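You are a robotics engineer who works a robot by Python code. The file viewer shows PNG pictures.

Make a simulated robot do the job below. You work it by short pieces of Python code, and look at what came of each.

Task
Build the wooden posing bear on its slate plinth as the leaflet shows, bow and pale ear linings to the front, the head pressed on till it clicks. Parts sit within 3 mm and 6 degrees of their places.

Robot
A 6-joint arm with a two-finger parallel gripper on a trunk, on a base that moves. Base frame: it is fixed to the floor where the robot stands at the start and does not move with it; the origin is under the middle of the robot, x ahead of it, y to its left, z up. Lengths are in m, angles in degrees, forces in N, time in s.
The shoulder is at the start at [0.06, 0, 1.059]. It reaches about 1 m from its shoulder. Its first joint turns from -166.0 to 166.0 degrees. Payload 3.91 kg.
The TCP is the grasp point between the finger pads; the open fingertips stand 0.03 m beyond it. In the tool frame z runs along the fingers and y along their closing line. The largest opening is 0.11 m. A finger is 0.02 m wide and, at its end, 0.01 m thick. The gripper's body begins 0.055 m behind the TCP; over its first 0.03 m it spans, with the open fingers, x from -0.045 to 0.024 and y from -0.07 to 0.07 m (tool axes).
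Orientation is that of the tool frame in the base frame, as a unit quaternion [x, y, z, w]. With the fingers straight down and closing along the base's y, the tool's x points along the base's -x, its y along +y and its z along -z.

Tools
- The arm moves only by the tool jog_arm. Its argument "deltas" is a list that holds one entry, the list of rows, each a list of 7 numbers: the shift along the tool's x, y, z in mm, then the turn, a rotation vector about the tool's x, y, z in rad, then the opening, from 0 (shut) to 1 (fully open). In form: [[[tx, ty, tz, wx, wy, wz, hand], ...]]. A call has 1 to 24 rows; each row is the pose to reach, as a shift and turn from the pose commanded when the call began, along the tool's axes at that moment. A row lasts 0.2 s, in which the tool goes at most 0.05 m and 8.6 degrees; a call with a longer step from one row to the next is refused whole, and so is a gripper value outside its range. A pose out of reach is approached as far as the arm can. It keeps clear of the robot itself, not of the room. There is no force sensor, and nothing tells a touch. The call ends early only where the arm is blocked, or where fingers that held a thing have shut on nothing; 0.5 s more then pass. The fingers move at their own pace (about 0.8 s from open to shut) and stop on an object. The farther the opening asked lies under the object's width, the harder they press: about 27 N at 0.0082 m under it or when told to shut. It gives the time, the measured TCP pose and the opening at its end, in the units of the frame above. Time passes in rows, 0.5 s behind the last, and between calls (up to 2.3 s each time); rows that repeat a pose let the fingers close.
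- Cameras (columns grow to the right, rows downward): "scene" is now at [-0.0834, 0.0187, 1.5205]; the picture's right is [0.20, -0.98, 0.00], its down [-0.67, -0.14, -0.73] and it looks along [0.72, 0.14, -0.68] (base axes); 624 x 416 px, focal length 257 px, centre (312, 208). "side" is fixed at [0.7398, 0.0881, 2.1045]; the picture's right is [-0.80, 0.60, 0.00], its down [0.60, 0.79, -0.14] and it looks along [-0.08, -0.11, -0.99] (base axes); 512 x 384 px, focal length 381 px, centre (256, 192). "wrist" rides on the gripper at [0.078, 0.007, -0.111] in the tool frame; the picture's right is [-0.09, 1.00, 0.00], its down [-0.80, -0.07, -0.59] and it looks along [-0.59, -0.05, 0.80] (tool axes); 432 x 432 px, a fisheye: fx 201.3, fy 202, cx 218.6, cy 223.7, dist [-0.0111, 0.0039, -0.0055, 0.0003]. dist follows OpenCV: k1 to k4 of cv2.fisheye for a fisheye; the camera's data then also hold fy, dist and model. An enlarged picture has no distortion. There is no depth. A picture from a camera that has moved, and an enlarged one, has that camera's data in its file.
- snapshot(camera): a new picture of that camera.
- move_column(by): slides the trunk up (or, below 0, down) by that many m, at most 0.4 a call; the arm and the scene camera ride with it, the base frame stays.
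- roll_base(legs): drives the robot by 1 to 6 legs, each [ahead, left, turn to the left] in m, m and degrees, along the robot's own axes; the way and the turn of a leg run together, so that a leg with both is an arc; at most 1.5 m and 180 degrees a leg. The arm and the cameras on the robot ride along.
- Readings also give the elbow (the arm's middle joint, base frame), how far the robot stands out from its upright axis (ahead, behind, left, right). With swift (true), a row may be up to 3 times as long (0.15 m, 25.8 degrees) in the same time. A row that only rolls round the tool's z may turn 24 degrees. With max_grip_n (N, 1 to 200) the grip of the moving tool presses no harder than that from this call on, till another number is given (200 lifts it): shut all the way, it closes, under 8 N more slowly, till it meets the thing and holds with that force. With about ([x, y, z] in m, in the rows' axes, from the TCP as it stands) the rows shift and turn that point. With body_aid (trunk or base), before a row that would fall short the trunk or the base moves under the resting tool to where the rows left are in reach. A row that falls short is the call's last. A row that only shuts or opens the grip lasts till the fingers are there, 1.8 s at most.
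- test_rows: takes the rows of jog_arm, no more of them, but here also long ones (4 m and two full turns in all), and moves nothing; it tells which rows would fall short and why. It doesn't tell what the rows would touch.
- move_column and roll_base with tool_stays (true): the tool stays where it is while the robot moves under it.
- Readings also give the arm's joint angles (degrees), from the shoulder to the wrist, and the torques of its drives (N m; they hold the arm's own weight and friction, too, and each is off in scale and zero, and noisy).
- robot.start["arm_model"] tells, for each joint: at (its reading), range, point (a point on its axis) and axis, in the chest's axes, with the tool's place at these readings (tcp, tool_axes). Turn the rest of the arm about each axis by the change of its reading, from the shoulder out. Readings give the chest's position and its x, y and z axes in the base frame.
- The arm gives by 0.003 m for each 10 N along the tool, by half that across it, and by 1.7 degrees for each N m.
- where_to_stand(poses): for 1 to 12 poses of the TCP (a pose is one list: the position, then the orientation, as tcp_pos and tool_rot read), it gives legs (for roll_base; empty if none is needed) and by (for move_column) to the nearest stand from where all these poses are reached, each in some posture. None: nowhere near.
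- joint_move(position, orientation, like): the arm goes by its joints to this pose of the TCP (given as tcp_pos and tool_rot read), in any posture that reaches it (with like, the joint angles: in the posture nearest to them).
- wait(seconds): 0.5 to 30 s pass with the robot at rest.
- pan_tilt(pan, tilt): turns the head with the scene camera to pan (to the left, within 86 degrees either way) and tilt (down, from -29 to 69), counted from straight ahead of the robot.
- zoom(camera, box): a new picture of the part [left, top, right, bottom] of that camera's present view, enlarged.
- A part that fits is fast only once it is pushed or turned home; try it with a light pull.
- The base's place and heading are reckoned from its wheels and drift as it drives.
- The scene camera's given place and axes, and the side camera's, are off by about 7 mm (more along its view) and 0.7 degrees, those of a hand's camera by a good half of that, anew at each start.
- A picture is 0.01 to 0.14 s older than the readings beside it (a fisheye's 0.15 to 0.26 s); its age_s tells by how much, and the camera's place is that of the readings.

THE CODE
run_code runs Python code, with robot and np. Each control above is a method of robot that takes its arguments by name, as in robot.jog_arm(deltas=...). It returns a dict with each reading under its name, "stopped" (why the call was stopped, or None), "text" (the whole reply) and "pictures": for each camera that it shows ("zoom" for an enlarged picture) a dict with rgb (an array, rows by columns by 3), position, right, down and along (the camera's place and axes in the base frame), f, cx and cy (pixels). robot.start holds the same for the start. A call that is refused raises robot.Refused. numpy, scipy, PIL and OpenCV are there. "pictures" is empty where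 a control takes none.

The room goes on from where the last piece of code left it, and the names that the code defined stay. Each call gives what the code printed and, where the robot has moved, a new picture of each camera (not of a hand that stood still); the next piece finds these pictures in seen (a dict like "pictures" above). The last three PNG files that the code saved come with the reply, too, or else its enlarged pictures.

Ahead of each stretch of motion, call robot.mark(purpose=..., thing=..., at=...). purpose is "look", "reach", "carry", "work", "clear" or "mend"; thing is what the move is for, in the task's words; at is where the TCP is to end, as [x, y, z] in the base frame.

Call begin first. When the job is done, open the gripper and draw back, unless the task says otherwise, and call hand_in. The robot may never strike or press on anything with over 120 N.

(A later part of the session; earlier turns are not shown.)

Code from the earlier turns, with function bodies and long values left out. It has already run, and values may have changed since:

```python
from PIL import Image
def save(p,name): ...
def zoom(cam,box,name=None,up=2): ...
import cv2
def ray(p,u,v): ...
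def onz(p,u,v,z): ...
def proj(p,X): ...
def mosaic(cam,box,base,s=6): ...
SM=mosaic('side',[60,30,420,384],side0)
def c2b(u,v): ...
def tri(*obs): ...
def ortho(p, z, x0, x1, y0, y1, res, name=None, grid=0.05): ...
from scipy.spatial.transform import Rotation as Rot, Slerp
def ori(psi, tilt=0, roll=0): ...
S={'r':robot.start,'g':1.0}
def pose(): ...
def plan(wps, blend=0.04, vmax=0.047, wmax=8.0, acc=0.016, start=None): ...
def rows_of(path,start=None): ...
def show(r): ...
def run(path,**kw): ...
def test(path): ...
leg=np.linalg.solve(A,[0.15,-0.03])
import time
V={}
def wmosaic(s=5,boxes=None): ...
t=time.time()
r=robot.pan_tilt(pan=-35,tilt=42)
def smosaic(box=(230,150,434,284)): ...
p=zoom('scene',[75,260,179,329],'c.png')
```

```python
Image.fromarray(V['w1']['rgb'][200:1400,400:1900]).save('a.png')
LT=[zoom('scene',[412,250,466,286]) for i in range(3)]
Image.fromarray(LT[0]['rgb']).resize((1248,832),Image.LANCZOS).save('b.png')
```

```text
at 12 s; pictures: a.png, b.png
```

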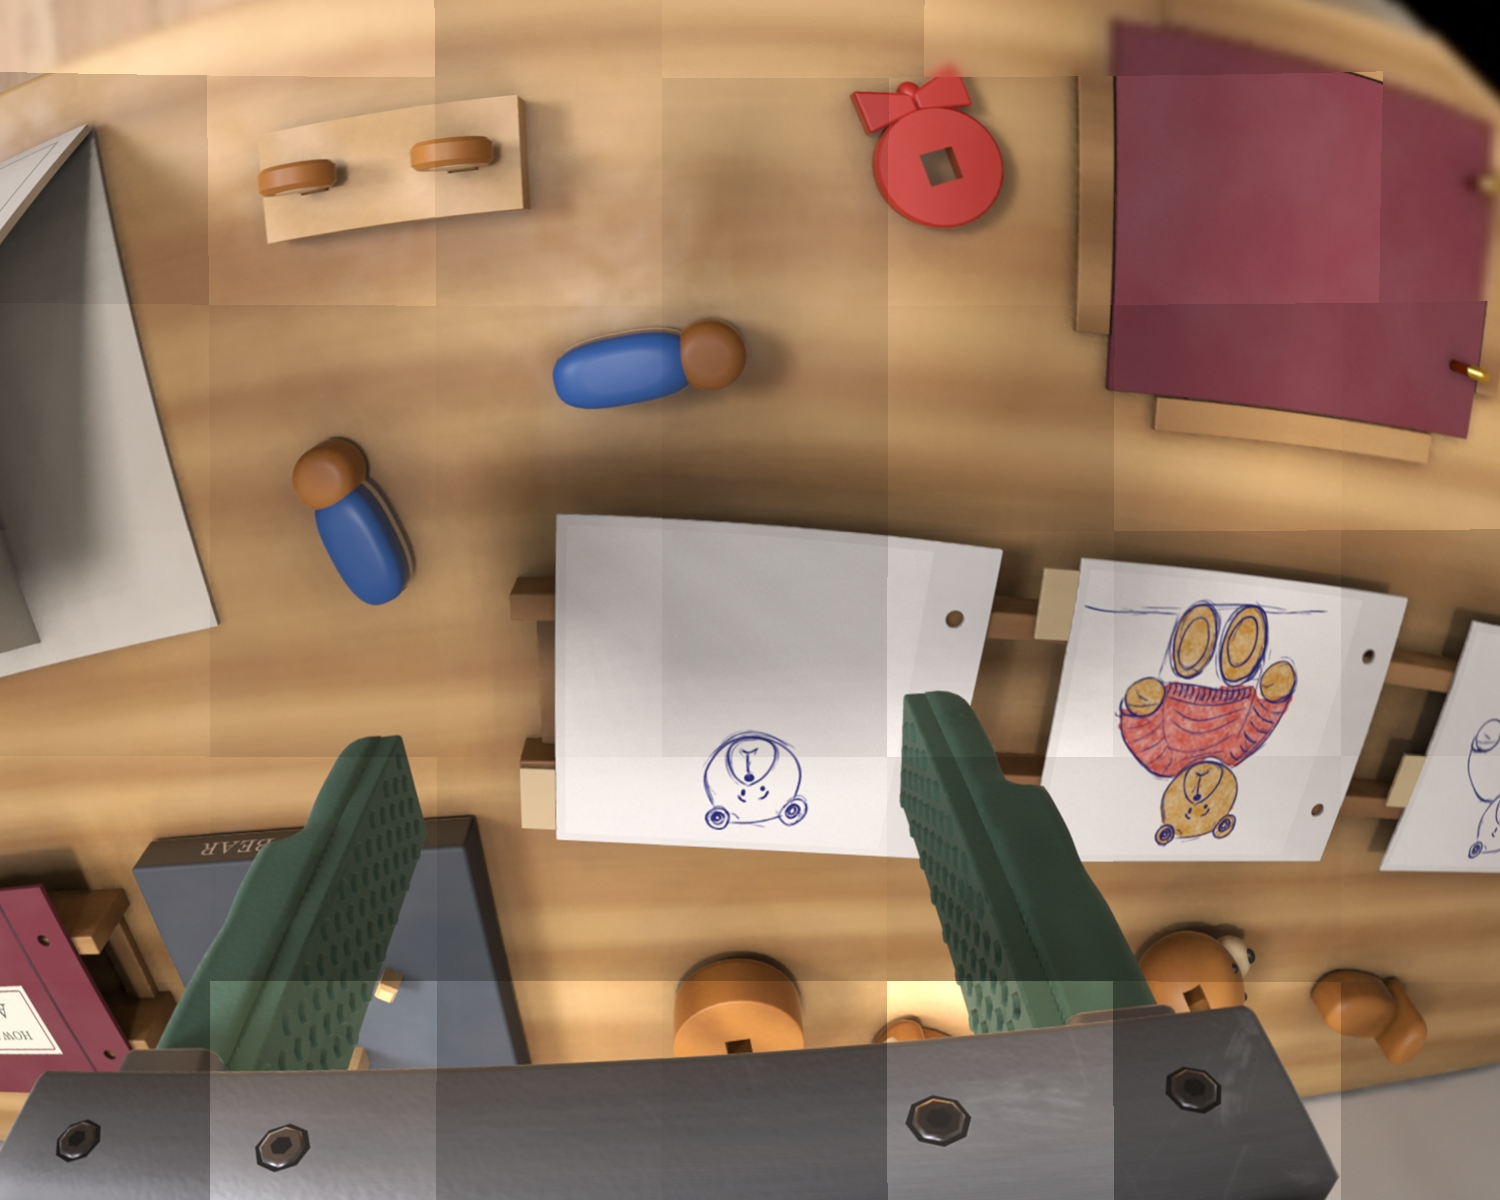

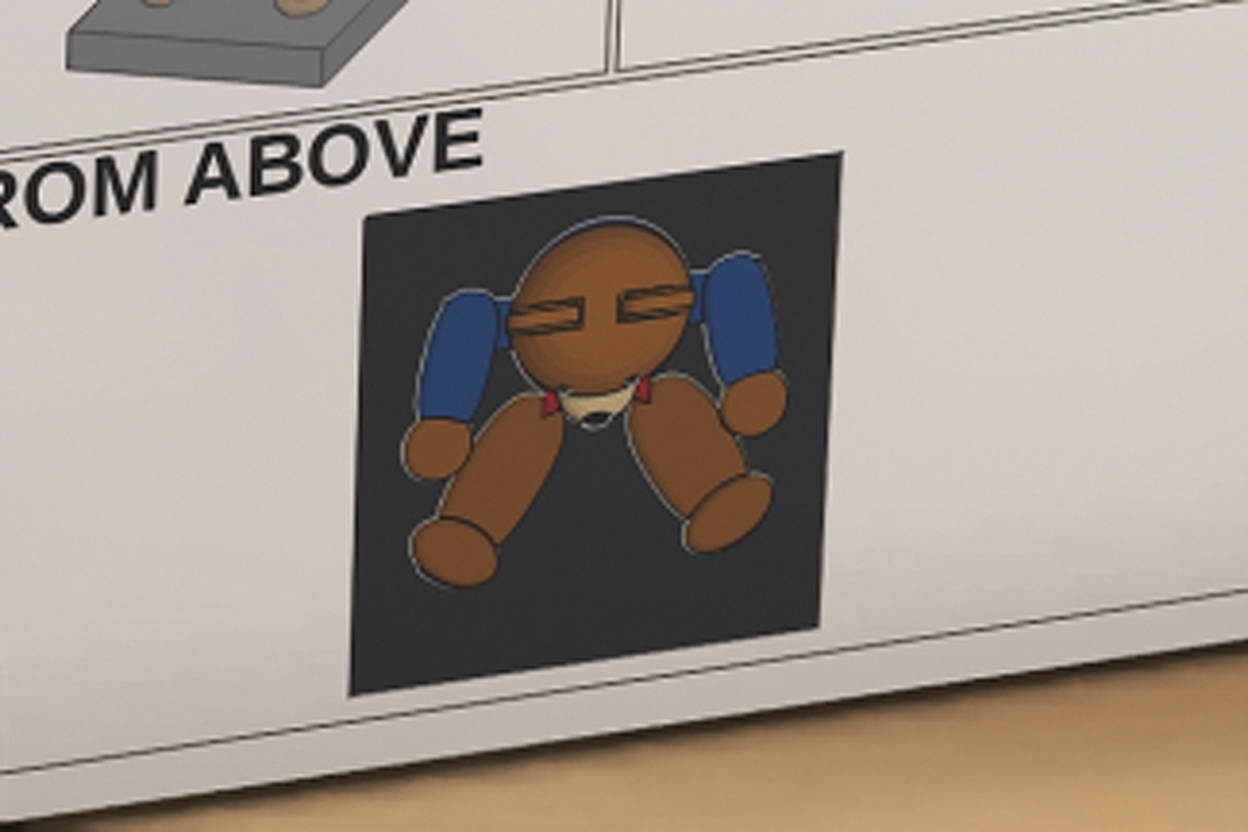

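```python
def so(u,v): # first top view (z=0.81, 1 mm/px) -> side mosaic pixel
    return tuple(proj(SM,[1.1-v/1000,0.6-u/1000,0.81])[0])
man={'p1c1':{'side':so(667,459),'s1':(480,559),'w1':(557+400,515+200)},
 'p1c2':{'side':so(520,458),'s1':(218,555),'w1':(1002+400,549+200)},
 'p1c3':{'side':so(669,333),'s1':(495,398),'w1':(557+400,839+200)},
 'p1nose':{'side':so(598,364),'s1':(376,433),'w1':(749+400,777+200)},
 'bowh':{'side':so(554,580),'s1':(242,763),'w1':(941+400,166+200)},
 'rack':{'side':so(681,596),'s1':(493,781),'w1':(518+400,95+200)},
 'leaf':{'side':so(796,412),'s1':(710,518),'w1':(217+400,624+200)},
 'plFL':{'side':so(705,330),'s1':(552,390),'w1':(467+400,846+200)},
 'p2c':{'side':so(491,458),'s1':(164,556),'w1':(1081+400,558+200)},
 'hiph':{'side':so(592.5,236),'s1':(386,277)},
 'post':{'side':so(790,196),'s1':(654,142)}}
for k,o in man.items():
    print(k,tri(*[(V[a],*b) for a,b in o.items()]), tri(*[(V[a],*b) for a,b in o.items() if a!='side']) if 'w1' in o else '')
```

```text
p1c1 (array([ 0.6437, -0.0647,  0.8401]), [0.0014, 0.0122, 0.0135]) (array([ 0.6443, -0.0654,  0.8393]), [0.0128, 0.0128])
p1c2 (array([0.6477, 0.0811, 0.8336]), [0.004, 0.0121, 0.0128]) (array([0.6632, 0.0902, 0.8076]), [0.0108, 0.0108])
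p1c3 (array([ 0.765 , -0.0666,  0.8438]), [0.0021, 0.012, 0.0131]) (array([ 0.7446, -0.067 ,  0.8682]), [0.0119, 0.0119])
p1nose (array([0.7371, 0.0026, 0.8409]), [0.0018, 0.0121, 0.0138]) (array([0.7461, 0.0036, 0.8295]), [0.0128, 0.0128])
bowh (array([0.5245, 0.0483, 0.8197]), [0.0035, 0.0125, 0.0115]) (array([0.5277, 0.0512, 0.8122]), [0.0116, 0.0116])
rack (array([ 0.51  , -0.0788,  0.8322]), [0.002, 0.0119, 0.0132]) (array([ 0.5114, -0.0793,  0.8299]), [0.0125, 0.0125])
leaf (array([ 0.6857, -0.1932,  0.8273]), [0.0032, 0.0122, 0.012]) (array([ 0.6777, -0.1906,  0.838 ]), [0.0116, 0.0116])
plFL (array([ 0.767 , -0.1006,  0.8484]), [0.0025, 0.0112, 0.0117]) (array([ 0.7443, -0.0987,  0.8746]), [0.0104, 0.0104])
p2c (array([0.6478, 0.1107, 0.8324]), [0.0046, 0.0127, 0.0125]) (array([0.6654, 0.1238, 0.8025]), [0.0103, 0.0103])
hiph (array([0.8586, 0.0146, 0.8538]), [0.0045, 0.0045]) 
post (array([ 0.887 , -0.1589,  0.9402]), [0.0031, 0.0031])
at 12 s; pictures: none, as the robot has not moved
```

```python
import inspect
def wmosaic(s=5,boxes=None):
    base=robot.snapshot(camera='wrist');S['r']=base if 'tcp_pos' in base else S['r'];b=base['pictures']['wrist']
    q={k:v for k,v in b.items() if k!='rgb'};N=432*s
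    q.update(f=201.5*s,fy=201.5*s,cx=N/2,cy=N/2,dist=np.zeros(4))
    uv=S['uv0'];out=cv2.remap(b['rgb'],uv[...,0],uv[...,1],cv2.INTER_LINEAR);low=out.copy();x,y=S['xy']
    if boxes is None:
        boxes=[(l,t) for t in range(20,290,45) for l in range(36,390,45) if np.hypot(l+22-218,t+22-224)<190]
    for l,t in boxes:
        try:p=zoom('wrist',[l-6,t-6,l+51,t+51])
        except Exception as e: print(e);continue
        ys=slice(max(0,(t-25)*s),(t+60)*s);xs=slice(max(0,(l-20)*s),(l+65)*s)
        mu=x[ys,xs]*p['f']+p['cx']-0.5;mv=y[ys,xs]*p['f']+p['cy']-0.5;w=uv[ys,xs]
        m=(mu>1)&(mu<430)&(mv>1)&(mv<430)&(w[...,0]>=l-1)&(w[...,0]<l+51)&(w[...,1]>=t-1)&(w[...,1]<t+51)
        if m.sum()<100: continue
        T=cv2.remap(p['rgb'],mu.astype(np.float32),mv.astype(np.float32),cv2.INTER_CUBIC)[m].astype(float)
        out[ys,xs][m]=np.clip(T*low[ys,xs][m].mean(0)/T.mean(0),0,255)
    q['rgb']=out;q['cam']='wrist';q['tcp']=np.array(S['r']['tcp_pos']);q['rot']=S['r']['tool_rot'];q['width']=S['r']['width']
    return q
def wshow(q,name):
    Image.fromarray(q['rgb'][250:1400,250:1900]).save(name)
robot.mark(purpose='reach',thing='hips of the bear',at=[0.81,-0.02,1.0])
r=run(plan([([0.81,-0.02,1.0],ori(10))]))
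V['w2']=wmosaic();wshow(V['w2'],'a.png')
ortho(SM,0.845,0.82,0.94,-0.04,0.16,0.0002,'b.png',0.02);
```

```text
t 13.8 tcp [0.8118, -0.0195, 0.9982] psi 9.76 roll -0.12 tilt 0.10 w 0.0787 stopped None 
  J [30.3, 48.4, 0.0, 62.8, -0.1, 68.6, -5.7] T [0.13, -18.49, 0.18, -10.54, -0.72, -0.05, -0.01] chest [0.1522, -0.0309, 1.0593]
at 14 s; pictures: scene, wrist, side, a.png, b.png
```

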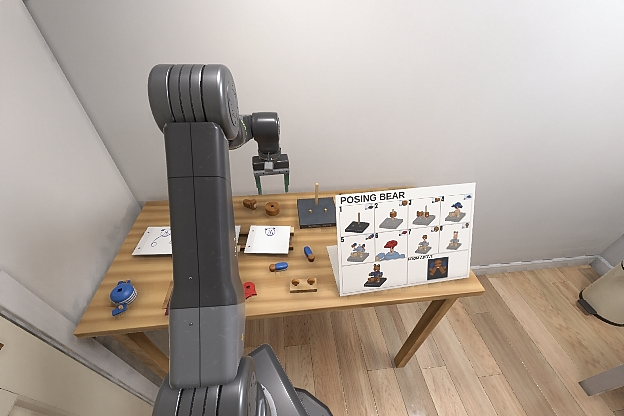

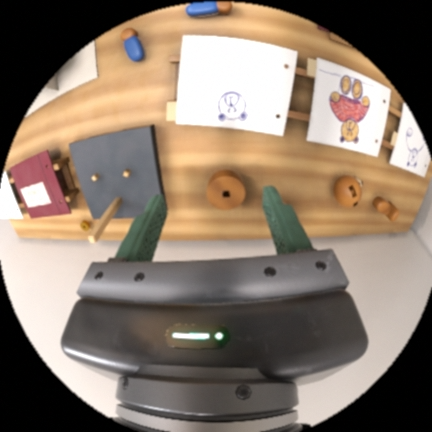

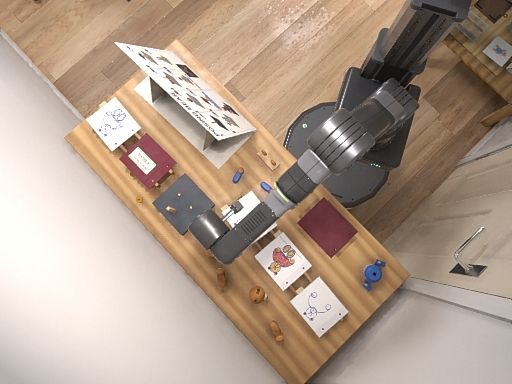

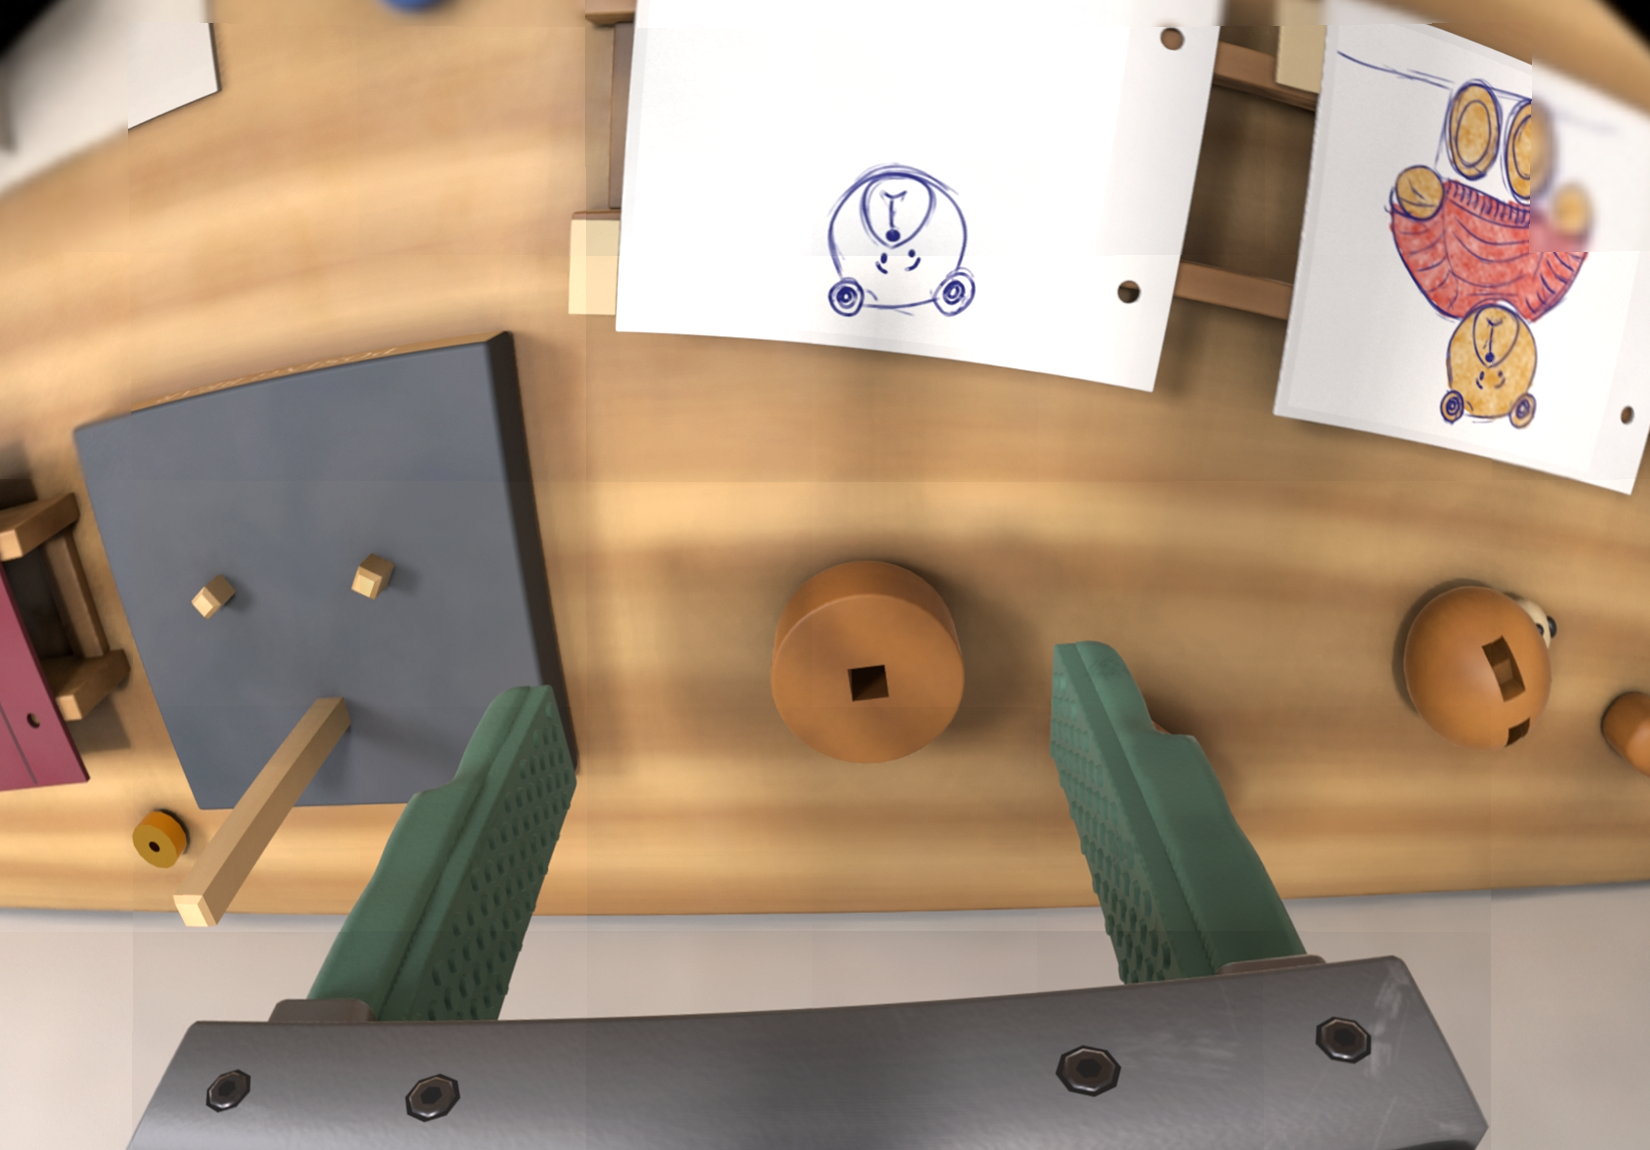

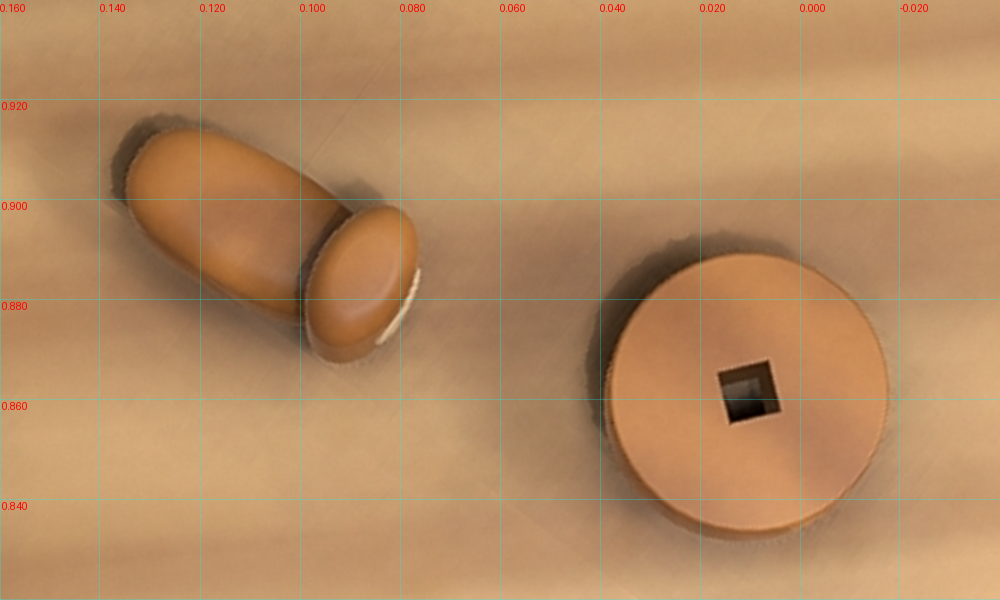

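```python
from scipy.optimize import least_squares
w00=robot.start['pictures']['wrist']
def camR(q): return np.stack([q['right'],q['down'],q['along']],1)
# nominal hand-eye from the readings
HE=[(Rot.from_quat(q['rot']).inv()*Rot.from_matrix(camR(q))) for q in (V['w0'],V['w1'],V['w2'])]+[Rot.from_quat(robot.start['tool_rot']).inv()*Rot.from_matrix(camR(w00))]
Rhe=Rot.concatenate(HE).mean()
print(Rhe.as_matrix().T,[ (Rot.from_matrix(camR(q))*Rhe.inv()).inv().apply(q['position']-q['tcp']) for q in (V['w0'],V['w1'],V['w2'])])
the=np.mean([(Rot.from_matrix(camR(q))*Rhe.inv()).inv().apply(q['position']-q['tcp']) for q in (V['w0'],V['w1'],V['w2'])],0)
V['s2']=smosaic((208,160,412,312))
print(V['s1']['position'],V['s2']['position'],V['s1']['along'],V['s2']['along'])
CAL={'wrist':np.zeros(6),'scene':np.zeros(6),'side':np.zeros(6)};DV={}
def toolpose(k,dv=None):
    q=V[k];d=DV.get(k,np.zeros(6)) if dv is None else dv
    return q['tcp']+d[:3],Rot.from_rotvec(d[3:])*Rot.from_matrix(camR(q))*Rhe.inv()
def cam(k,cal=None,dv=None):
    q=V[k];c=CAL[q['cam']] if cal is None else cal;d=DV.get(k,np.zeros(6)) if dv is None else dv
    if q['cam']=='wrist':
        t,Rt=toolpose(k,d);pos=t+Rt.apply(the+c[:3]);M=(Rt*Rot.from_rotvec(c[3:])*Rhe).as_matrix()
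    else:
        pos=q['position']+c[:3]+d[:3];M=(Rot.from_rotvec(c[3:]+d[3:])*Rot.from_matrix(camR(q))).as_matrix()
    return dict(q,position=pos,right=M[:,0],down=M[:,1],along=M[:,2])
def tcam(k,cal=None):
    c=CAL['wrist'] if cal is None else cal;M=(Rot.from_rotvec(c[3:])*Rhe).as_matrix()
    return dict(V[k],position=the+c[:3],right=M[:,0],down=M[:,1],along=M[:,2])
def vcam(q,X,half,n=600,up=(0,0,1)):
    a=np.array(X)-q['position'];dist=np.linalg.norm(a);a/=dist;rt=np.cross(a,up);rt/=np.linalg.norm(rt);dn=np.cross(a,rt)
    f=n/2*dist/half;u,v=np.meshgrid(np.arange(n)+0.5-n/2,np.arange(n)+0.5-n/2)
    uv=proj(q,q['position']+a+u[...,None]/f*rt+v[...,None]/f*dn).astype(np.float32)-0.5
    return dict(position=q['position'],right=rt,down=dn,along=a,f=f,cx=n/2,cy=n/2,rgb=cv2.remap(q['rgb'],uv[...,0],uv[...,1],cv2.INTER_CUBIC))
def draw(q,lines,col=(0,255,0)):
    im=q['rgb'].copy()
    for L in lines:
        uv=proj(q,np.array(L,float))-0.5
        if len(uv)==1: cv2.circle(im,tuple(np.int32(uv[0]*16)),32,col,1,cv2.LINE_AA,4)
        else: cv2.polylines(im,[np.int32(uv*16)],False,col,1,cv2.LINE_AA,4)
    return im
def sheet(ims,name,cols=3):
    h=max(i.shape[0] for i in ims);w=max(i.shape[1] for i in ims);cols=min(cols,len(ims));rows=-(-len(ims)//cols)
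    o=np.zeros((rows*h,cols*w,3),np.uint8)
    for i,m in enumerate(ims):o[i//cols*h:i//cols*h+m.shape[0],i%cols*w:i%cols*w+m.shape[1]]=m
    Image.fromarray(o).save(name)
def fing(w):
    return [[[0.01,s*w/2,-0.04],[0.01,s*w/2,0.03],[-0.01,s*w/2,0.03],[-0.01,s*w/2,-0.04]] for s in(1,-1)]+[[[0.01,s*w/2,0.03],[0.01,s*(w/2+.01),0.03],[0.01,s*(w/2+.01),0.0]] for s in(1,-1)]+[[[0.024,-0.07,-0.055],[0.024,0.07,-0.055]]]
q=tcam('w2')
sheet([draw(vcam(q,[0,s*0.042,0.005],0.035,700,(0,0,-1)),fing(0.0787)) for s in (1,-1)],'a.png')
q=cam('s2');t,Rt=toolpose('w2')
sheet([draw(vcam(q,t+[0,0,0.03],0.1,1000),[t+Rt.apply(L) for L in fing(0.0787)])],'b.png')
```

```text
[[-0.0889  0.996   0.0004]
 [-0.8007 -0.0712 -0.5948]
 [-0.5924 -0.0532  0.8039]] [array([ 0.0784,  0.0074, -0.1118]), array([ 0.0783,  0.0067, -0.1106]), array([ 0.0763,  0.007 , -0.1112])]
[ 0.1015 -0.1279  1.5221] [ 0.1027 -0.1278  1.5221] [ 0.7434 -0.0085 -0.6688] [ 0.7428 -0.0087 -0.6694]
at 14 s; pictures: a.png, b.png
```

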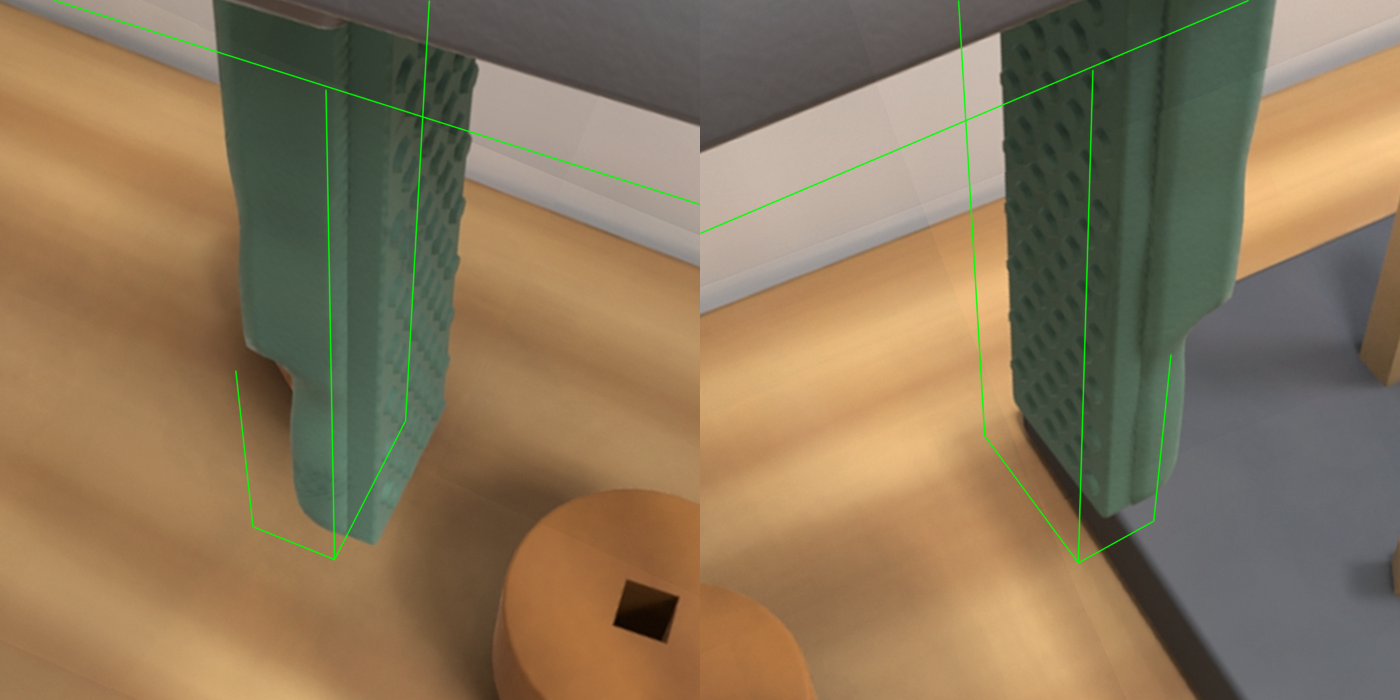

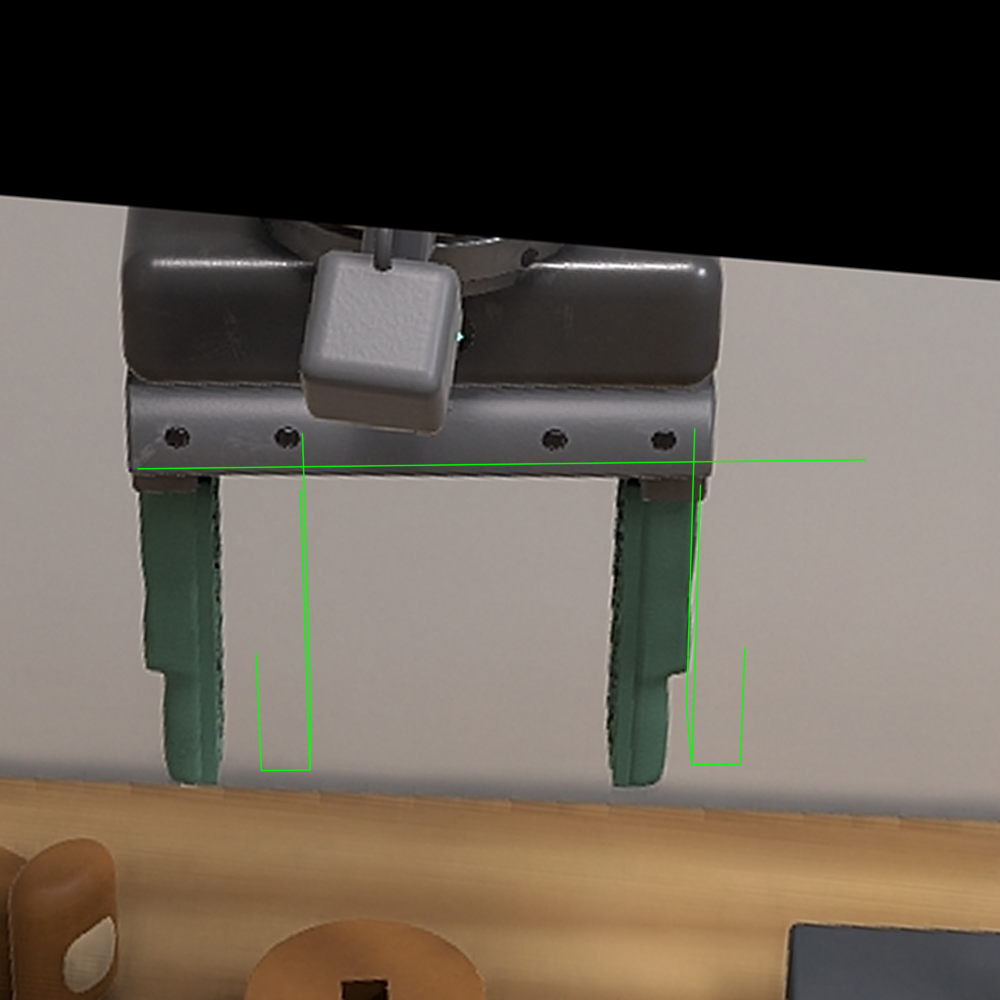

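```python
b=robot.snapshot(camera='wrist');print(b.keys());print(b['text']);print(b['pictures']['wrist']['position'],V['w2']['position'],seen['wrist']['position'])
print(S['r']['pictures'].keys(), S['r']['tcp_pos'])
for k,v in S['r']['pictures'].items(): print(k,v['position'])
print((Rot.from_matrix(camR(w00))*Rhe.inv()).inv().apply(w00['position']-robot.start['tcp_pos']))
r=robot.test_rows(deltas=[[[0,0,0,0,0,0,S['g']]]]);print(r)
```

```text
dict_keys(['stopped', 'text', 'taken', 'pictures'])
taken
[ 0.7351 -0.0256  1.1092] [ 0.7351 -0.0256  1.1092] [ 0.7351 -0.0256  1.1092]
dict_keys([]) [0.8118, -0.0195, 0.9982]
[ 0.0786  0.0061 -0.111 ]
{'stopped': None, 'text': 'every row is in reach', 'every row is in reach': '', 'pictures': {}}
at 14 s; pictures: scene, wrist, side
```

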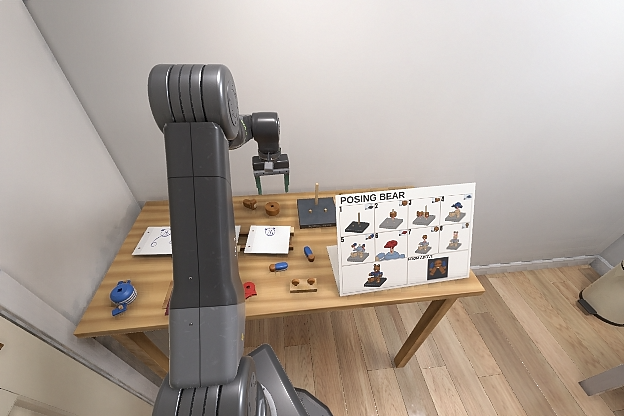

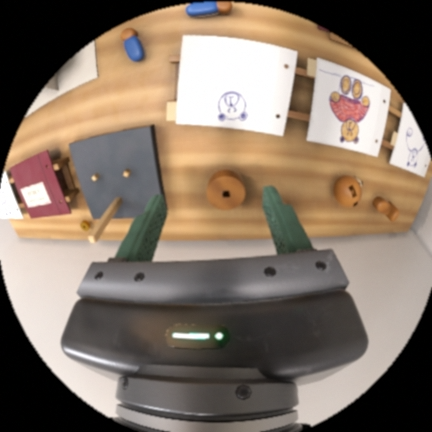

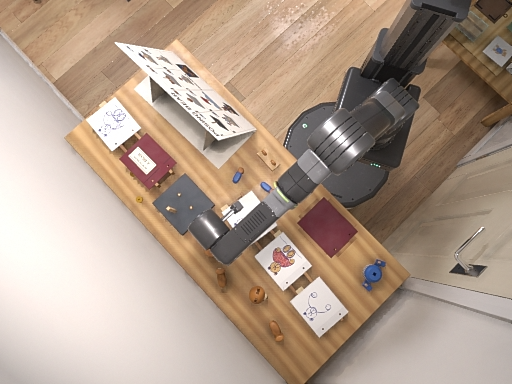

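```python
the=np.array([0.078,0.007,-0.111])
def toolpose(k,dv=None):
    q=V[k];d=DV.get(k,np.zeros(6)) if dv is None else dv
    Rn=Rot.from_matrix(camR(q))*Rhe.inv()
    return q['position']-Rn.apply(the)+d[:3],Rot.from_rotvec(d[3:])*Rn
def back(vq,q,u,v):
    o,d=ray(vq,u,v);return proj(q,o+d)[0]
TO=[] # tool-fixed observations: (view, wrist view for the pose, tool point, uv, sigma m)
q=tcam('w2');va,vb=[vcam(q,[0,s*0.042,0.005],0.035,700,(0,0,-1)) for s in (1,-1)];h=0.0787/2
TO+=[('w2',None,[0.01,h,0.03],back(va,q,375,545),3e-4),('w2',None,[-0.01,h,0.03],back(va,q,444,414),3e-4),('w2',None,[0.01,-h,0.03],back(vb,q,408,518),3e-4),('w2',None,[-0.01,-h,0.03],back(vb,q,314,402),3e-4)]
q=cam('s2');vs=vcam(q,V['w2']['tcp']+[0,0,0.03],0.1,1000)
TO+=[('s2','w2',[0.01,h,0.03],back(vs,q,216,784),5e-4),('s2','w2',[0.01,-h,0.03],back(vs,q,615,785),5e-4),('s1','w1',[0.01,h,0.03],np.array([306,367.5]),5e-4),('s1','w1',[0.01,-h,0.03],np.array([479,353.5]),5e-4)]
F={};OB={}
man['hiph']['w2']=(868+250,682.5+250);man['post']['w2']=(192+250,910+250);man['p1c3']['w2']=(616+250,331+250);man['p1nose']['w2']=(893+250,235+250);man['leaf']['w2']=(218+250,90+250);man['plFL']['w2']=(491+250,341+250)
for k,o in man.items():
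    F[k]=tri(*[(V[a],*b) for a,b in o.items()])[0]
    for a,b in o.items():OB[(k,a)]=(np.array(b,float),2.0)
def ba(free=None,sp=0.0006,sr=0.1,verbose=True,fixcal=False):
    vs=sorted({a for _,a in OB if a!='side'}|{t[1] for t in TO if t[1]});fs=[f for f in F if sum(1 for k in OB if k[0]==f)>=2]
    by={a:[(fs.index(f),*OB[(f,b)]) for f,b in OB if b==a and f in fs] for a in vs+['side']}
    by={a:(np.array([o[0] for o in l]),np.array([o[1] for o in l]),np.array([o[2] for o in l])) for a,l in by.items() if l}
    x0=np.r_[CAL['wrist'],CAL['scene'],CAL['side'],np.ravel([DV.get(a,np.zeros(6)) for a in vs]),np.ravel([F[f] for f in fs])]
    def un(x): return dict(wrist=x[:6],scene=x[6:12],side=x[12:18]),dict({a:x[18+6*i:24+6*i] for i,a in enumerate(vs)},side=np.zeros(6)),x[18+6*len(vs):].reshape(-1,3)
    def res(x):
        C,D,P=un(x);r=[]
        cams={a:cam(a,C[V[a]['cam']],D[a]) for a in vs+['side']}
        for a,(i,uv,s) in by.items():
            e=(proj(cams[a],P[i])-uv)/s[:,None];n=np.linalg.norm(e,axis=1,keepdims=True);r.append((e/(1+(n/2)**2)**0.3).ravel())
        for a,w,X,uv,s in TO:
            if w is None:q=tcam(a,C['wrist']);X=np.array(X)
            else:
                t,Rt=toolpose(w,D[w]);X=t+Rt.apply(X);q=cams[a]
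            r.append((proj(q,X)[0]-uv)*np.linalg.norm(X-q['position'])/q['f']/s)
        r+=[C['wrist']/np.r_[[.004]*3,[.007]*3],C['scene']/np.r_[[.008]*3,[.012]*3],C['side']/np.r_[[.01]*3,[.012]*3]]
        r+=[D[a]/np.r_[[sp]*3,[np.radians(sr)]*3]/(10 if a=='w0' else 1) for a in vs]
        r+=[np.atleast_1d(c({f:P[i] for i,f in enumerate(fs)})) for c in CON]
        return np.concatenate(r)
    s=least_squares(res,x0,x_scale=1e-3,max_nfev=30);C,D,P=un(s.x);CAL.update(C);DV.update(D)
    sd=np.sqrt(np.diag(np.linalg.inv(s.jac.T@s.jac)));Cs,Ds,Ps=un(sd)
    for i,f in enumerate(fs):F[f]=P[i]
    k=np.r_[[1000]*3,[57.3]*3]
    print('cost',round(s.cost,1),len(s.fun)-len(s.x))
    for c in C:print(c,np.round(C[c]*k,2),'+-',np.round(Cs[c]*k,2))
    if verbose:
        for a in vs:print(a,np.round(D[a]*k,2), np.round((V[a]['tcp']-toolpose(a)[0])*1000,2) if 'tcp' in V[a] else '')
        for i,f in enumerate(fs):print(f,P[i],{a:round(float(np.linalg.norm(proj(cam(a),P[i])[0]-OB[(g,a)][0])),1) for g,a in OB if g==f})
CON=[]
ba()
```

```text
Traceback (most recent call last):
  File "code19", line 48, in <module>
    ba()
    ~~^^
  File "code19", line 38, in ba
    s=least_squares(res,x0,x_scale=1e-3,max_nfev=30);C,D,P=un(s.x);CAL.update(C);DV.update(D)
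  File "code19", line 32, in res
    t,Rt=toolpose(w,D[w]);X=t+Rt.apply(X);q=cams[a]
                                            ~~~~^^^
KeyError: 's2'
at 14 s; pictures: none, as the robot has not moved
```

```python
for k,o in man.items():
    OB[(k,'s2')]=(OB[(k,'s1')][0]+[0,-1],3.0)
ba()
```

```text
cost 25.5 79
wrist [ 2.54  3.86  4.1  -0.06 -0.6  -0.23] +- [0.67 0.78 0.66 0.24 0.25 0.18]
scene [16.13 -1.84 -7.9  -1.16 -0.22 -0.12] +- [3.03 3.42 3.62 0.25 0.25 0.21]
side [ 1.42 -4.86 -0.4  -0.17 -0.32 -0.16] +- [7.82 7.66 4.95 0.35 0.35 0.23]
s1 [ 0.1   0.03 -0.07 -0.02 -0.01  0.01] 
s2 [-0.01 -0.04  0.02 -0.    0.   -0.01] 
w1 [ 0.71  0.    0.13  0.05 -0.06 -0.02] [-0.41  0.37  0.24]
w2 [-0.8   0.03 -0.09 -0.03  0.04  0.01] [-0.84 -0.27 -0.11]
p1c1 [ 0.6508 -0.072   0.8387] {'side': 0.9, 's1': 0.4, 'w1': 0.8, 's2': 1.1}
p1c2 [0.6525 0.0715 0.8395] {'side': 0.9, 's1': 0.5, 'w1': 0.9, 's2': 1.7}
p1c3 [ 0.7752 -0.0742  0.8381] {'side': 1.3, 's1': 1.2, 'w1': 0.5, 'w2': 0.8, 's2': 0.4}
p1nose [ 0.7451 -0.0049  0.8383] {'side': 1.4, 's1': 0.4, 'w1': 1.1, 'w2': 1.1, 's2': 0.6}
bowh [0.5316 0.0386 0.8298] {'side': 0.7, 's1': 0.9, 'w1': 0.8, 's2': 1.4}
rack [ 0.5178 -0.0853  0.8364] {'side': 1.3, 's1': 0.5, 'w1': 0.7, 's2': 1.0}
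leaf [ 0.6957 -0.2022  0.82  ] {'side': 0.9, 's1': 1.1, 'w1': 3.2, 'w2': 0.6, 's2': 1.4}
plFL [ 0.7775 -0.1081  0.8414] {'side': 1.8, 's1': 0.9, 'w1': 0.2, 'w2': 1.6, 's2': 1.6}
p2c [0.6523 0.1004 0.8389] {'side': 0.9, 's1': 0.5, 'w1': 0.8, 's2': 1.3}
hiph [0.8684 0.0007 0.8529] {'side': 1.1, 's1': 0.4, 'w2': 0.3, 's2': 0.9}
post [ 0.8943 -0.1707  0.9421] {'side': 0.6, 's1': 1.4, 'w2': 1.1, 's2': 2.0}
at 14 s; pictures: none, as the robot has not moved
```

```python
PF={} # patch features: name -> (ref view, half size)
def patch(q,X,half,res):
    n=int(round(half/res));g=np.arange(-n,n+1)*res
    A,B=np.meshgrid(-g,-g,indexing='ij');P=np.stack([X[0]+A,X[1]+B,np.full_like(A,X[2])],-1)
    if ((P-q['position'])@q['along']).min()<=0: return None
    uv=proj(q,P).astype(np.float32)-0.5;H,W=q['rgb'].shape[:2]
    if uv.min()<0 or uv[...,0].max()>W or uv[...,1].max()>H: return None
    return cv2.remap(q['rgb'],uv[...,0],uv[...,1],cv2.INTER_CUBIC)
def addpf(name,ref,uv,z,half=0.007):
    F[name]=onz(cam(ref),*uv,z);PF[name]=(ref,half)
    for k in [k for k in OB if k[0]==name]:del OB[k]
    OB[(name,ref)]=(np.array(uv,float),0.4)
def match(view,search=0.005,thr=0.9,res=0.0002,names=None):
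    q=cam(view);out=[]
    for f,(ref,half) in PF.items():
        if ref==view or (names and f not in names):continue
        qr=cam(ref);X=onz(qr,*OB[(f,ref)][0],F[f][2]);T=patch(qr,X,half,res);I=patch(q,X,half+search,res);OB.pop((f,view),None)
        if T is None or I is None:continue
        if q['cam']=='wrist' and np.linalg.norm(proj(q,X)[0]-1080)>1000:continue
        pr=lambda m:cv2.GaussianBlur(m.astype(np.float32)[...,1:].mean(2),(0,0),2.5)
        M=cv2.matchTemplate(pr(I),pr(T),cv2.TM_CCOEFF_NORMED);i,j=np.unravel_index(M.argmax(),M.shape)
        if M[i,j]<thr or min(i,j)<1 or max(i,j)>len(M)-2:continue
        g=np.array([M[i+1,j]-M[i-1,j],M[i,j+1]-M[i,j-1]])/2;hx=(M[i+1,j+1]+M[i-1,j-1]-M[i+1,j-1]-M[i-1,j+1])/4
        Hs=np.array([[M[i+1,j]+M[i-1,j]-2*M[i,j],hx],[hx,M[i,j+1]+M[i,j-1]-2*M[i,j]]]);d=np.array([i,j])-np.clip(np.linalg.solve(Hs,g),-1,1)-(len(M)-1)/2
        Y=X-np.r_[d*res,0];sig=max(0.5,0.00015*q['f']/np.linalg.norm(Y-q['position']))
        OB[(f,view)]=(proj(q,Y)[0],sig);out.append('%s %.2f (%.1f,%.1f)'%(f,M[i,j],*(-d*res*1000)))
    print(view,len(out),'; '.join(out))
zp=0.8385
for n,(u,v,z,hf) in dict(p1c1=(667,459,zp,.006),p1c2=(520,458,zp,.006),p1c3=(669,333,zp,.005),p1c4=(521,331,zp,.006),p1nose=(598,364,zp,.008),p1eL=(582,350,zp,.008),p1eR=(608,346,zp,.008),
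  p2c=(491,458,zp,.005),p2c2=(343,466,zp,.006),p2c3=(483,332,zp,.006),p2c4=(336,340,zp,.006),p2face=(413,362,zp,.016),p2feet=(427,435,zp,.016),p2hR=(453,408,zp,.012),
  p3face=(224,368,zp,.016),p3hR=(264,413,zp,.012),p3hL=(205,426,zp,.012),p3c1=(301,464,zp,.006),p3c2=(153,470,zp,.006),p3c3=(296,337,zp,.006),p3c4=(148,343,zp,.006),
  lab1=(950,215,0.875,.014),lab2=(1005,222,0.875,.014),lab3=(965,235,0.875,.012),p4face=(1149,180,0.875,.016),p4feet=(1165,250,0.875,.016),nut=(875.5,133.5,0.832,.006),
  bk1=(486,516,0.824,.006),bk2=(323,533,0.824,.006),bk3=(338,661,0.824,.006),bk4=(500,643,0.824,.006)).items():
    addpf(n,'side',so(u,v),z,hf)
for v in ('w1','w2','s1','s2'):match(v,0.012)
ba()
```

```text
w1 21 p1c1 0.99 (-0.7,-0.3); p1c2 0.97 (-0.3,0.1); p1c3 0.98 (0.2,-0.6); p1nose 0.98 (0.3,-0.2); p1eL 0.99 (0.5,-0.1); p1eR 0.99 (0.4,-0.2); p2c 1.00 (-0.4,-0.3); p2c2 0.98 (0.3,1.0); p2c4 0.95 (1.1,1.1); p2face 0.98 (0.8,0.6); p2feet 0.97 (0.3,0.5); p2hR 0.99 (0.4,0.4); p3face 0.95 (1.3,2.1); p3hR 0.95 (1.1,1.8); p3hL 0.96 (1.2,2.4); p3c1 0.98 (0.4,0.1); p3c3 0.97 (1.4,0.8); p3c4 0.98 (1.7,3.0); bk1 0.98 (-0.9,-2.6); bk2 0.98 (-0.4,-1.8); bk4 0.97 (0.1,-2.2)
w2 15 p1c1 0.99 (1.0,-0.4); p1c2 0.91 (0.4,-1.5); p1c3 0.99 (0.2,-0.6); p1c4 0.96 (0.2,-1.3); p1nose 0.97 (0.3,-0.9); p1eL 0.98 (0.3,-0.9); p1eR 0.97 (0.3,-0.8); p2c 0.94 (0.1,-3.2); p2c3 0.99 (0.3,-1.9); p2c4 0.98 (0.4,-1.8); p2face 0.96 (0.3,-1.7); p2feet 0.92 (0.7,-1.8); p2hR 0.99 (0.6,-1.6); p3c3 0.97 (0.4,-2.9); nut 0.99 (-0.7,0.3)
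s1 11 p1c1 0.97 (-0.7,0.2); p1c2 0.96 (-0.2,0.1); p1c3 0.99 (-0.7,-0.6); p1c4 0.95 (-0.1,-0.6); p1nose 0.98 (-0.2,-0.4); p1eL 0.98 (-0.1,-0.5); p1eR 0.99 (-0.2,-0.4); p2c 0.99 (-0.5,-0.5); p2c3 0.99 (0.3,-1.0); p2hR 0.99 (0.7,-0.4); bk1 0.97 (-1.7,-1.6)
s2 8 p1c1 0.93 (-1.2,0.2); p1c2 0.95 (-0.6,0.0); p1c3 0.99 (-1.1,-0.7); p1c4 0.95 (-0.2,-0.8); p1nose 0.97 (-0.5,-0.5); p1eL 0.97 (-0.3,-0.6); p1eR 0.97 (-0.5,-0.5); p2c3 0.99 (-0.1,-1.3)
cost 49.7 136
wrist [ 1.77  3.99  3.31 -0.07 -0.24 -0.16] +- [0.57 0.68 0.56 0.22 0.2  0.16]
scene [15.55 -3.22 -5.55 -1.22 -0.13  0.03] +- [2.58 3.   2.95 0.23 0.22 0.18]
side [ 6.22 -4.33 -0.37 -0.22 -0.07 -0.27] +- [5.1  6.04 3.58 0.28 0.24 0.16]
s1 [ 0.03  0.08 -0.11 -0.02 -0.   -0.  ] 
s2 [ 0.06 -0.1   0.08 -0.    0.    0.  ] 
w1 [ 1.08 -0.03 -0.48  0.01 -0.07  0.01] [-0.79  0.4   0.85]
w2 [-1.19  0.06  0.51  0.    0.07 -0.02] [-0.45 -0.3  -0.71]
p1c1 [ 0.65   -0.0723  0.8381] {'side': 0.2, 'w1': 0.5, 'w2': 0.1, 's1': 0.3, 's2': 0.3}
p1c2 [0.6514 0.0715 0.8384] {'side': 0.7, 'w1': 0.3, 'w2': 0.5, 's1': 0.3, 's2': 0.4}
p1c3 [ 0.7734 -0.075   0.8381] {'side': 0.1, 'w1': 0.1, 'w2': 0.2, 's1': 0.1, 's2': 0.2}
p1nose [ 0.7433 -0.0053  0.8384] {'side': 0.1, 'w1': 0.1, 'w2': 0.1, 's1': 0.1, 's2': 0.1}
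bowh [0.5307 0.0384 0.8295] {'side': 0.3, 's1': 0.6, 'w1': 0.2, 's2': 1.5}
rack [ 0.5169 -0.0858  0.8363] {'side': 2.1, 's1': 1.2, 'w1': 1.2, 's2': 2.1}
leaf [ 0.6939 -0.2024  0.8212] {'side': 1.6, 's1': 0.7, 'w1': 1.8, 'w2': 0.9, 's2': 2.1}
plFL [ 0.7762 -0.1083  0.8416] {'side': 2.6, 's1': 1.6, 'w1': 0.6, 'w2': 1.7, 's2': 2.8}
p2c [0.6518 0.0997 0.8375] {'side': 0.2, 'w1': 0.2, 'w2': 5.3, 's1': 0.1}
hiph [0.8672 0.0005 0.8533] {'side': 0.2, 's1': 0.5, 'w2': 0.3, 's2': 0.8}
post [ 0.8935 -0.1709  0.9424] {'side': 0.7, 's1': 1.9, 'w2': 1.4, 's2': 2.9}
p1c4 [0.776  0.0698 0.8381] {'side': 0.1, 'w2': 0.1, 's1': 0.2, 's2': 0.2}
p1eL [0.7571 0.0103 0.8385] {'side': 0.1, 'w1': 0.1, 'w2': 0.0, 's1': 0.2, 's2': 0.1}
p1eR [ 0.7609 -0.0152  0.8384] {'side': 0.1, 'w1': 0.1, 'w2': 0.2, 's1': 0.1, 's2': 0.0}
p2c2 [0.6448 0.2444 0.8389] {'side': 0.1, 'w1': 0.2}
p2c3 [0.7753 0.1068 0.8379] {'side': 0.5, 'w2': 0.2, 's1': 0.1, 's2': 0.3}
p2c4 [0.7681 0.2507 0.8386] {'side': 0.1, 'w1': 0.2, 'w2': 0.3}
p2face [0.7462 0.1755 0.8386] {'side': 0.0, 'w1': 0.0, 'w2': 0.0}
p2feet [0.6748 0.1622 0.8388] {'side': 0.1, 'w1': 0.1, 'w2': 0.0}
p2hR [0.701  0.1367 0.8386] {'side': 0.1, 'w1': 0.1, 'w2': 0.1, 's1': 0.3}
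p3face [0.7412 0.36   0.839 ] {'side': 0.0, 'w1': 0.1}
p3hR [0.6971 0.3211 0.8392] {'side': 0.0, 'w1': 0.0}
p3hL [0.6847 0.3787 0.8394] {'side': 0.0, 'w1': 0.0}
p3c1 [0.6471 0.2854 0.8379] {'side': 0.2, 'w1': 0.3}
p3c3 [0.7714 0.2897 0.838 ] {'side': 0.5, 'w1': 0.5, 'w2': 0.3}
p3c4 [0.7659 0.4341 0.839 ] {'side': 0.1, 'w1': 0.1}
nut [ 0.9691 -0.2804  0.8304] {'side': 0.1, 'w2': 0.1}
bk1 [0.5933 0.1044 0.8203] {'side': 1.5, 'w1': 0.8, 's1': 1.1}
bk2 [0.5773 0.2667 0.8213] {'side': 0.0, 'w1': 0.0}
bk4 [0.4668 0.0919 0.8188] {'side': 0.1, 'w1': 0.1}
at 14 s; pictures: none, as the robot has not moved
```

```python
def ba(sp=0.0008,st=0.0005,sr=0.1,verbose=1):
    vs=sorted({a for _,a in OB if a!='side'}|{t[1] for t in TO if t[1]}|{t[0] for t in TO if t[1]});fs=[f for f in F if sum(1 for k in OB if k[0]==f)>=2]
    by={a:[(fs.index(f),*OB[(f,b)]) for f,b in OB if b==a and f in fs] for a in vs+['side']}
    by={a:(np.array([o[0] for o in l]),np.array([o[1] for o in l]),np.array([o[2] for o in l])) for a,l in by.items() if l}
    x0=np.r_[CAL['wrist'],CAL['scene'],CAL['side'],np.ravel([DV.get(a,np.zeros(6)) for a in vs]),np.ravel([F[f] for f in fs])]
    def un(x): return dict(wrist=x[:6],scene=x[6:12],side=x[12:18]),dict({a:x[18+6*i:24+6*i] for i,a in enumerate(vs)},side=np.zeros(6)),x[18+6*len(vs):].reshape(-1,3)
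    cache={}
    def camc(a,c,d):
        key=(a,c.tobytes(),d.tobytes())
        if key not in cache:
            q=cam(a,c,d)
            if q['cam']=='wrist':
                t,Rt=toolpose(a,d);q['tp']=(t,Rt.as_matrix());q['rr']=np.r_[(t-q['tcp'])/st,(Rt*Rot.from_quat(q['rot']).inv()).as_rotvec()/np.radians(0.15)]/(20 if a=='w0' else 1)
            cache[key]=q
        return cache[key]
    def res(x):
        C,D,P=un(x);r=[]
        cams={a:camc(a,C[V[a]['cam']],D[a]) for a in vs+['side']}
        for a,(i,uv,s) in by.items():
            e=(proj(cams[a],P[i])-uv)/s[:,None];n=np.linalg.norm(e,axis=1,keepdims=True);r.append((e/(1+(n/1.5)**2)**0.35).ravel())
        tc=None
        for a,w,X,uv,s in TO:
            if w is None:tc=tc or tcam(a,C['wrist']);q=tc;X=np.array(X)
            else:
                t,Rt=cams[w]['tp'];X=t+Rt@X;q=cams[a]
            r.append((proj(q,X)[0]-uv)*np.linalg.norm(X-q['position'])/q['f']/s)
        r+=[C['wrist']/np.r_[[.004]*3,[.007]*3],C['scene']/np.r_[[.008]*3,[.012]*3],C['side']/np.r_[[.01]*3,[.012]*3]]
        r+=[D[a]/np.r_[[sp]*3,[np.radians(sr)]*3]/(10 if a=='w0' else 1) for a in vs]+[cams[a]['rr'] for a in vs if 'rr' in cams[a]]
        r+=[np.atleast_1d(c(dict(zip(fs,P)))) for c in CON]
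        return np.concatenate(r)
    s=least_squares(res,x0,x_scale=1e-3,max_nfev=12);C,D,P=un(s.x);CAL.update(C);DV.update(D)
    sd=np.sqrt(np.diag(np.linalg.inv(s.jac.T@s.jac)));Cs,Ds,Ps=un(sd)
    for i,f in enumerate(fs):F[f]=P[i]
    k=np.r_[[1000]*3,[57.3]*3]
    print('cost',round(s.cost,1),len(s.fun)-len(s.x))
    for c in C:print(c,np.round(C[c]*k,2),'+-',np.round(Cs[c]*k,2))
    if verbose:
        for a in vs:print(a,np.round(D[a]*k,2), np.round((V[a]['tcp']-toolpose(a)[0])*1000,2) if 'tcp' in V[a] else '')
    if verbose>1:
        for i,f in enumerate(fs):print(f,P[i],{a:round(float(np.linalg.norm(proj(cam(a),P[i])[0]-OB[(g,a)][0])),1) for g,a in OB if g==f})
LV=['p1nose','p1eL','p1eR','p2face','p2feet','p2hR','p3face','p3hR','p3hL']
def level(P):
    z=np.array([P[f][2] for f in LV]);z2=np.array([P[f][2] for f in ['p1c1','p1c2','p1c3','p1c4','p2c3','p2c4']]);return np.r_[(z-z.mean())/0.0002,(z2-z2.mean())/0.0005]
CON=[level]
OB.pop(('p2c','w2'))
for f in ('leaf','plFL','rack','post'):
    for k in [k for k in OB if k[0]==f]:del OB[k]
addpf('post','side',so(790,196),0.942,0.0045)
ba()
def sq(c,a,ang,z):
    t=np.radians(ang+45+90*np.arange(5));return np.c_[c[0]+a/np.sqrt(2)*np.cos(t),c[1]+a/np.sqrt(2)*np.sin(t),np.full(5,z)]
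def circ(c,r,z):
    t=np.linspace(0,2*np.pi,73);return np.c_[c[0]+r*np.cos(t),c[1]+r*np.sin(t),np.full(73,z)]
def top(q,X,half,n=500,lines=()):
    # top view patch, up=+x, left=+y, with overlay of 3D lines projected via the camera
    res=2*half/n;im=ortho(q,X[2],X[0]-half,X[0]+half,X[1]-half,X[1]+half,res).copy()
    for L in lines:
        L=np.array(L,float);o=q['position'];Y=o+(L-o)*((X[2]-o[2])/(L[:,2]-o[2]))[:,None]
        uv=np.c_[(X[1]+half-Y[:,1])/res,(X[0]+half-Y[:,0])/res];cv2.polylines(im,[np.int32(uv*16)],False,(0,255,0),1,cv2.LINE_AA,4)
    return im
H=F['hiph'];P=onz(cam('side'),*so(790,196),0.942);print(H,P)
sheet([top(cam(v),H,0.032,500,[sq(H,0.0107,14,H[2]),circ(H,0.028,H[2])]) for v in ('side','w2','s2')]+[top(cam(v),P,0.0125,500,[sq(P,0.0075,6.3,P[2])]) for v in ('side','w2','s2')],'a.png')
```

```text
cost 35.9 137
wrist [ 1.61  4.13  3.39 -0.03 -0.2  -0.12] +- [0.44 0.38 0.52 0.09 0.13 0.14]
scene [15.43 -1.85 -4.77 -1.3  -0.08 -0.02] +- [2.08 2.08 2.38 0.12 0.16 0.16]
side [ 6.9  -6.24  0.1  -0.14 -0.02 -0.34] +- [4.9  6.28 3.19 0.29 0.23 0.14]
s1 [ 0.03  0.15 -0.11 -0.03 -0.   -0.  ] 
s2 [ 0.12 -0.17  0.06 -0.    0.    0.  ] 
w1 [ 0.64  0.17 -0.23 -0.02 -0.05  0.  ] [-0.35  0.2   0.6 ]
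w2 [-1.66 -0.06  0.36  0.02  0.06 -0.04] [ 0.02 -0.18 -0.57]
[0.8667 0.0003 0.8531] [ 0.8931 -0.1718  0.942 ]
at 14 s; pictures: a.png
```

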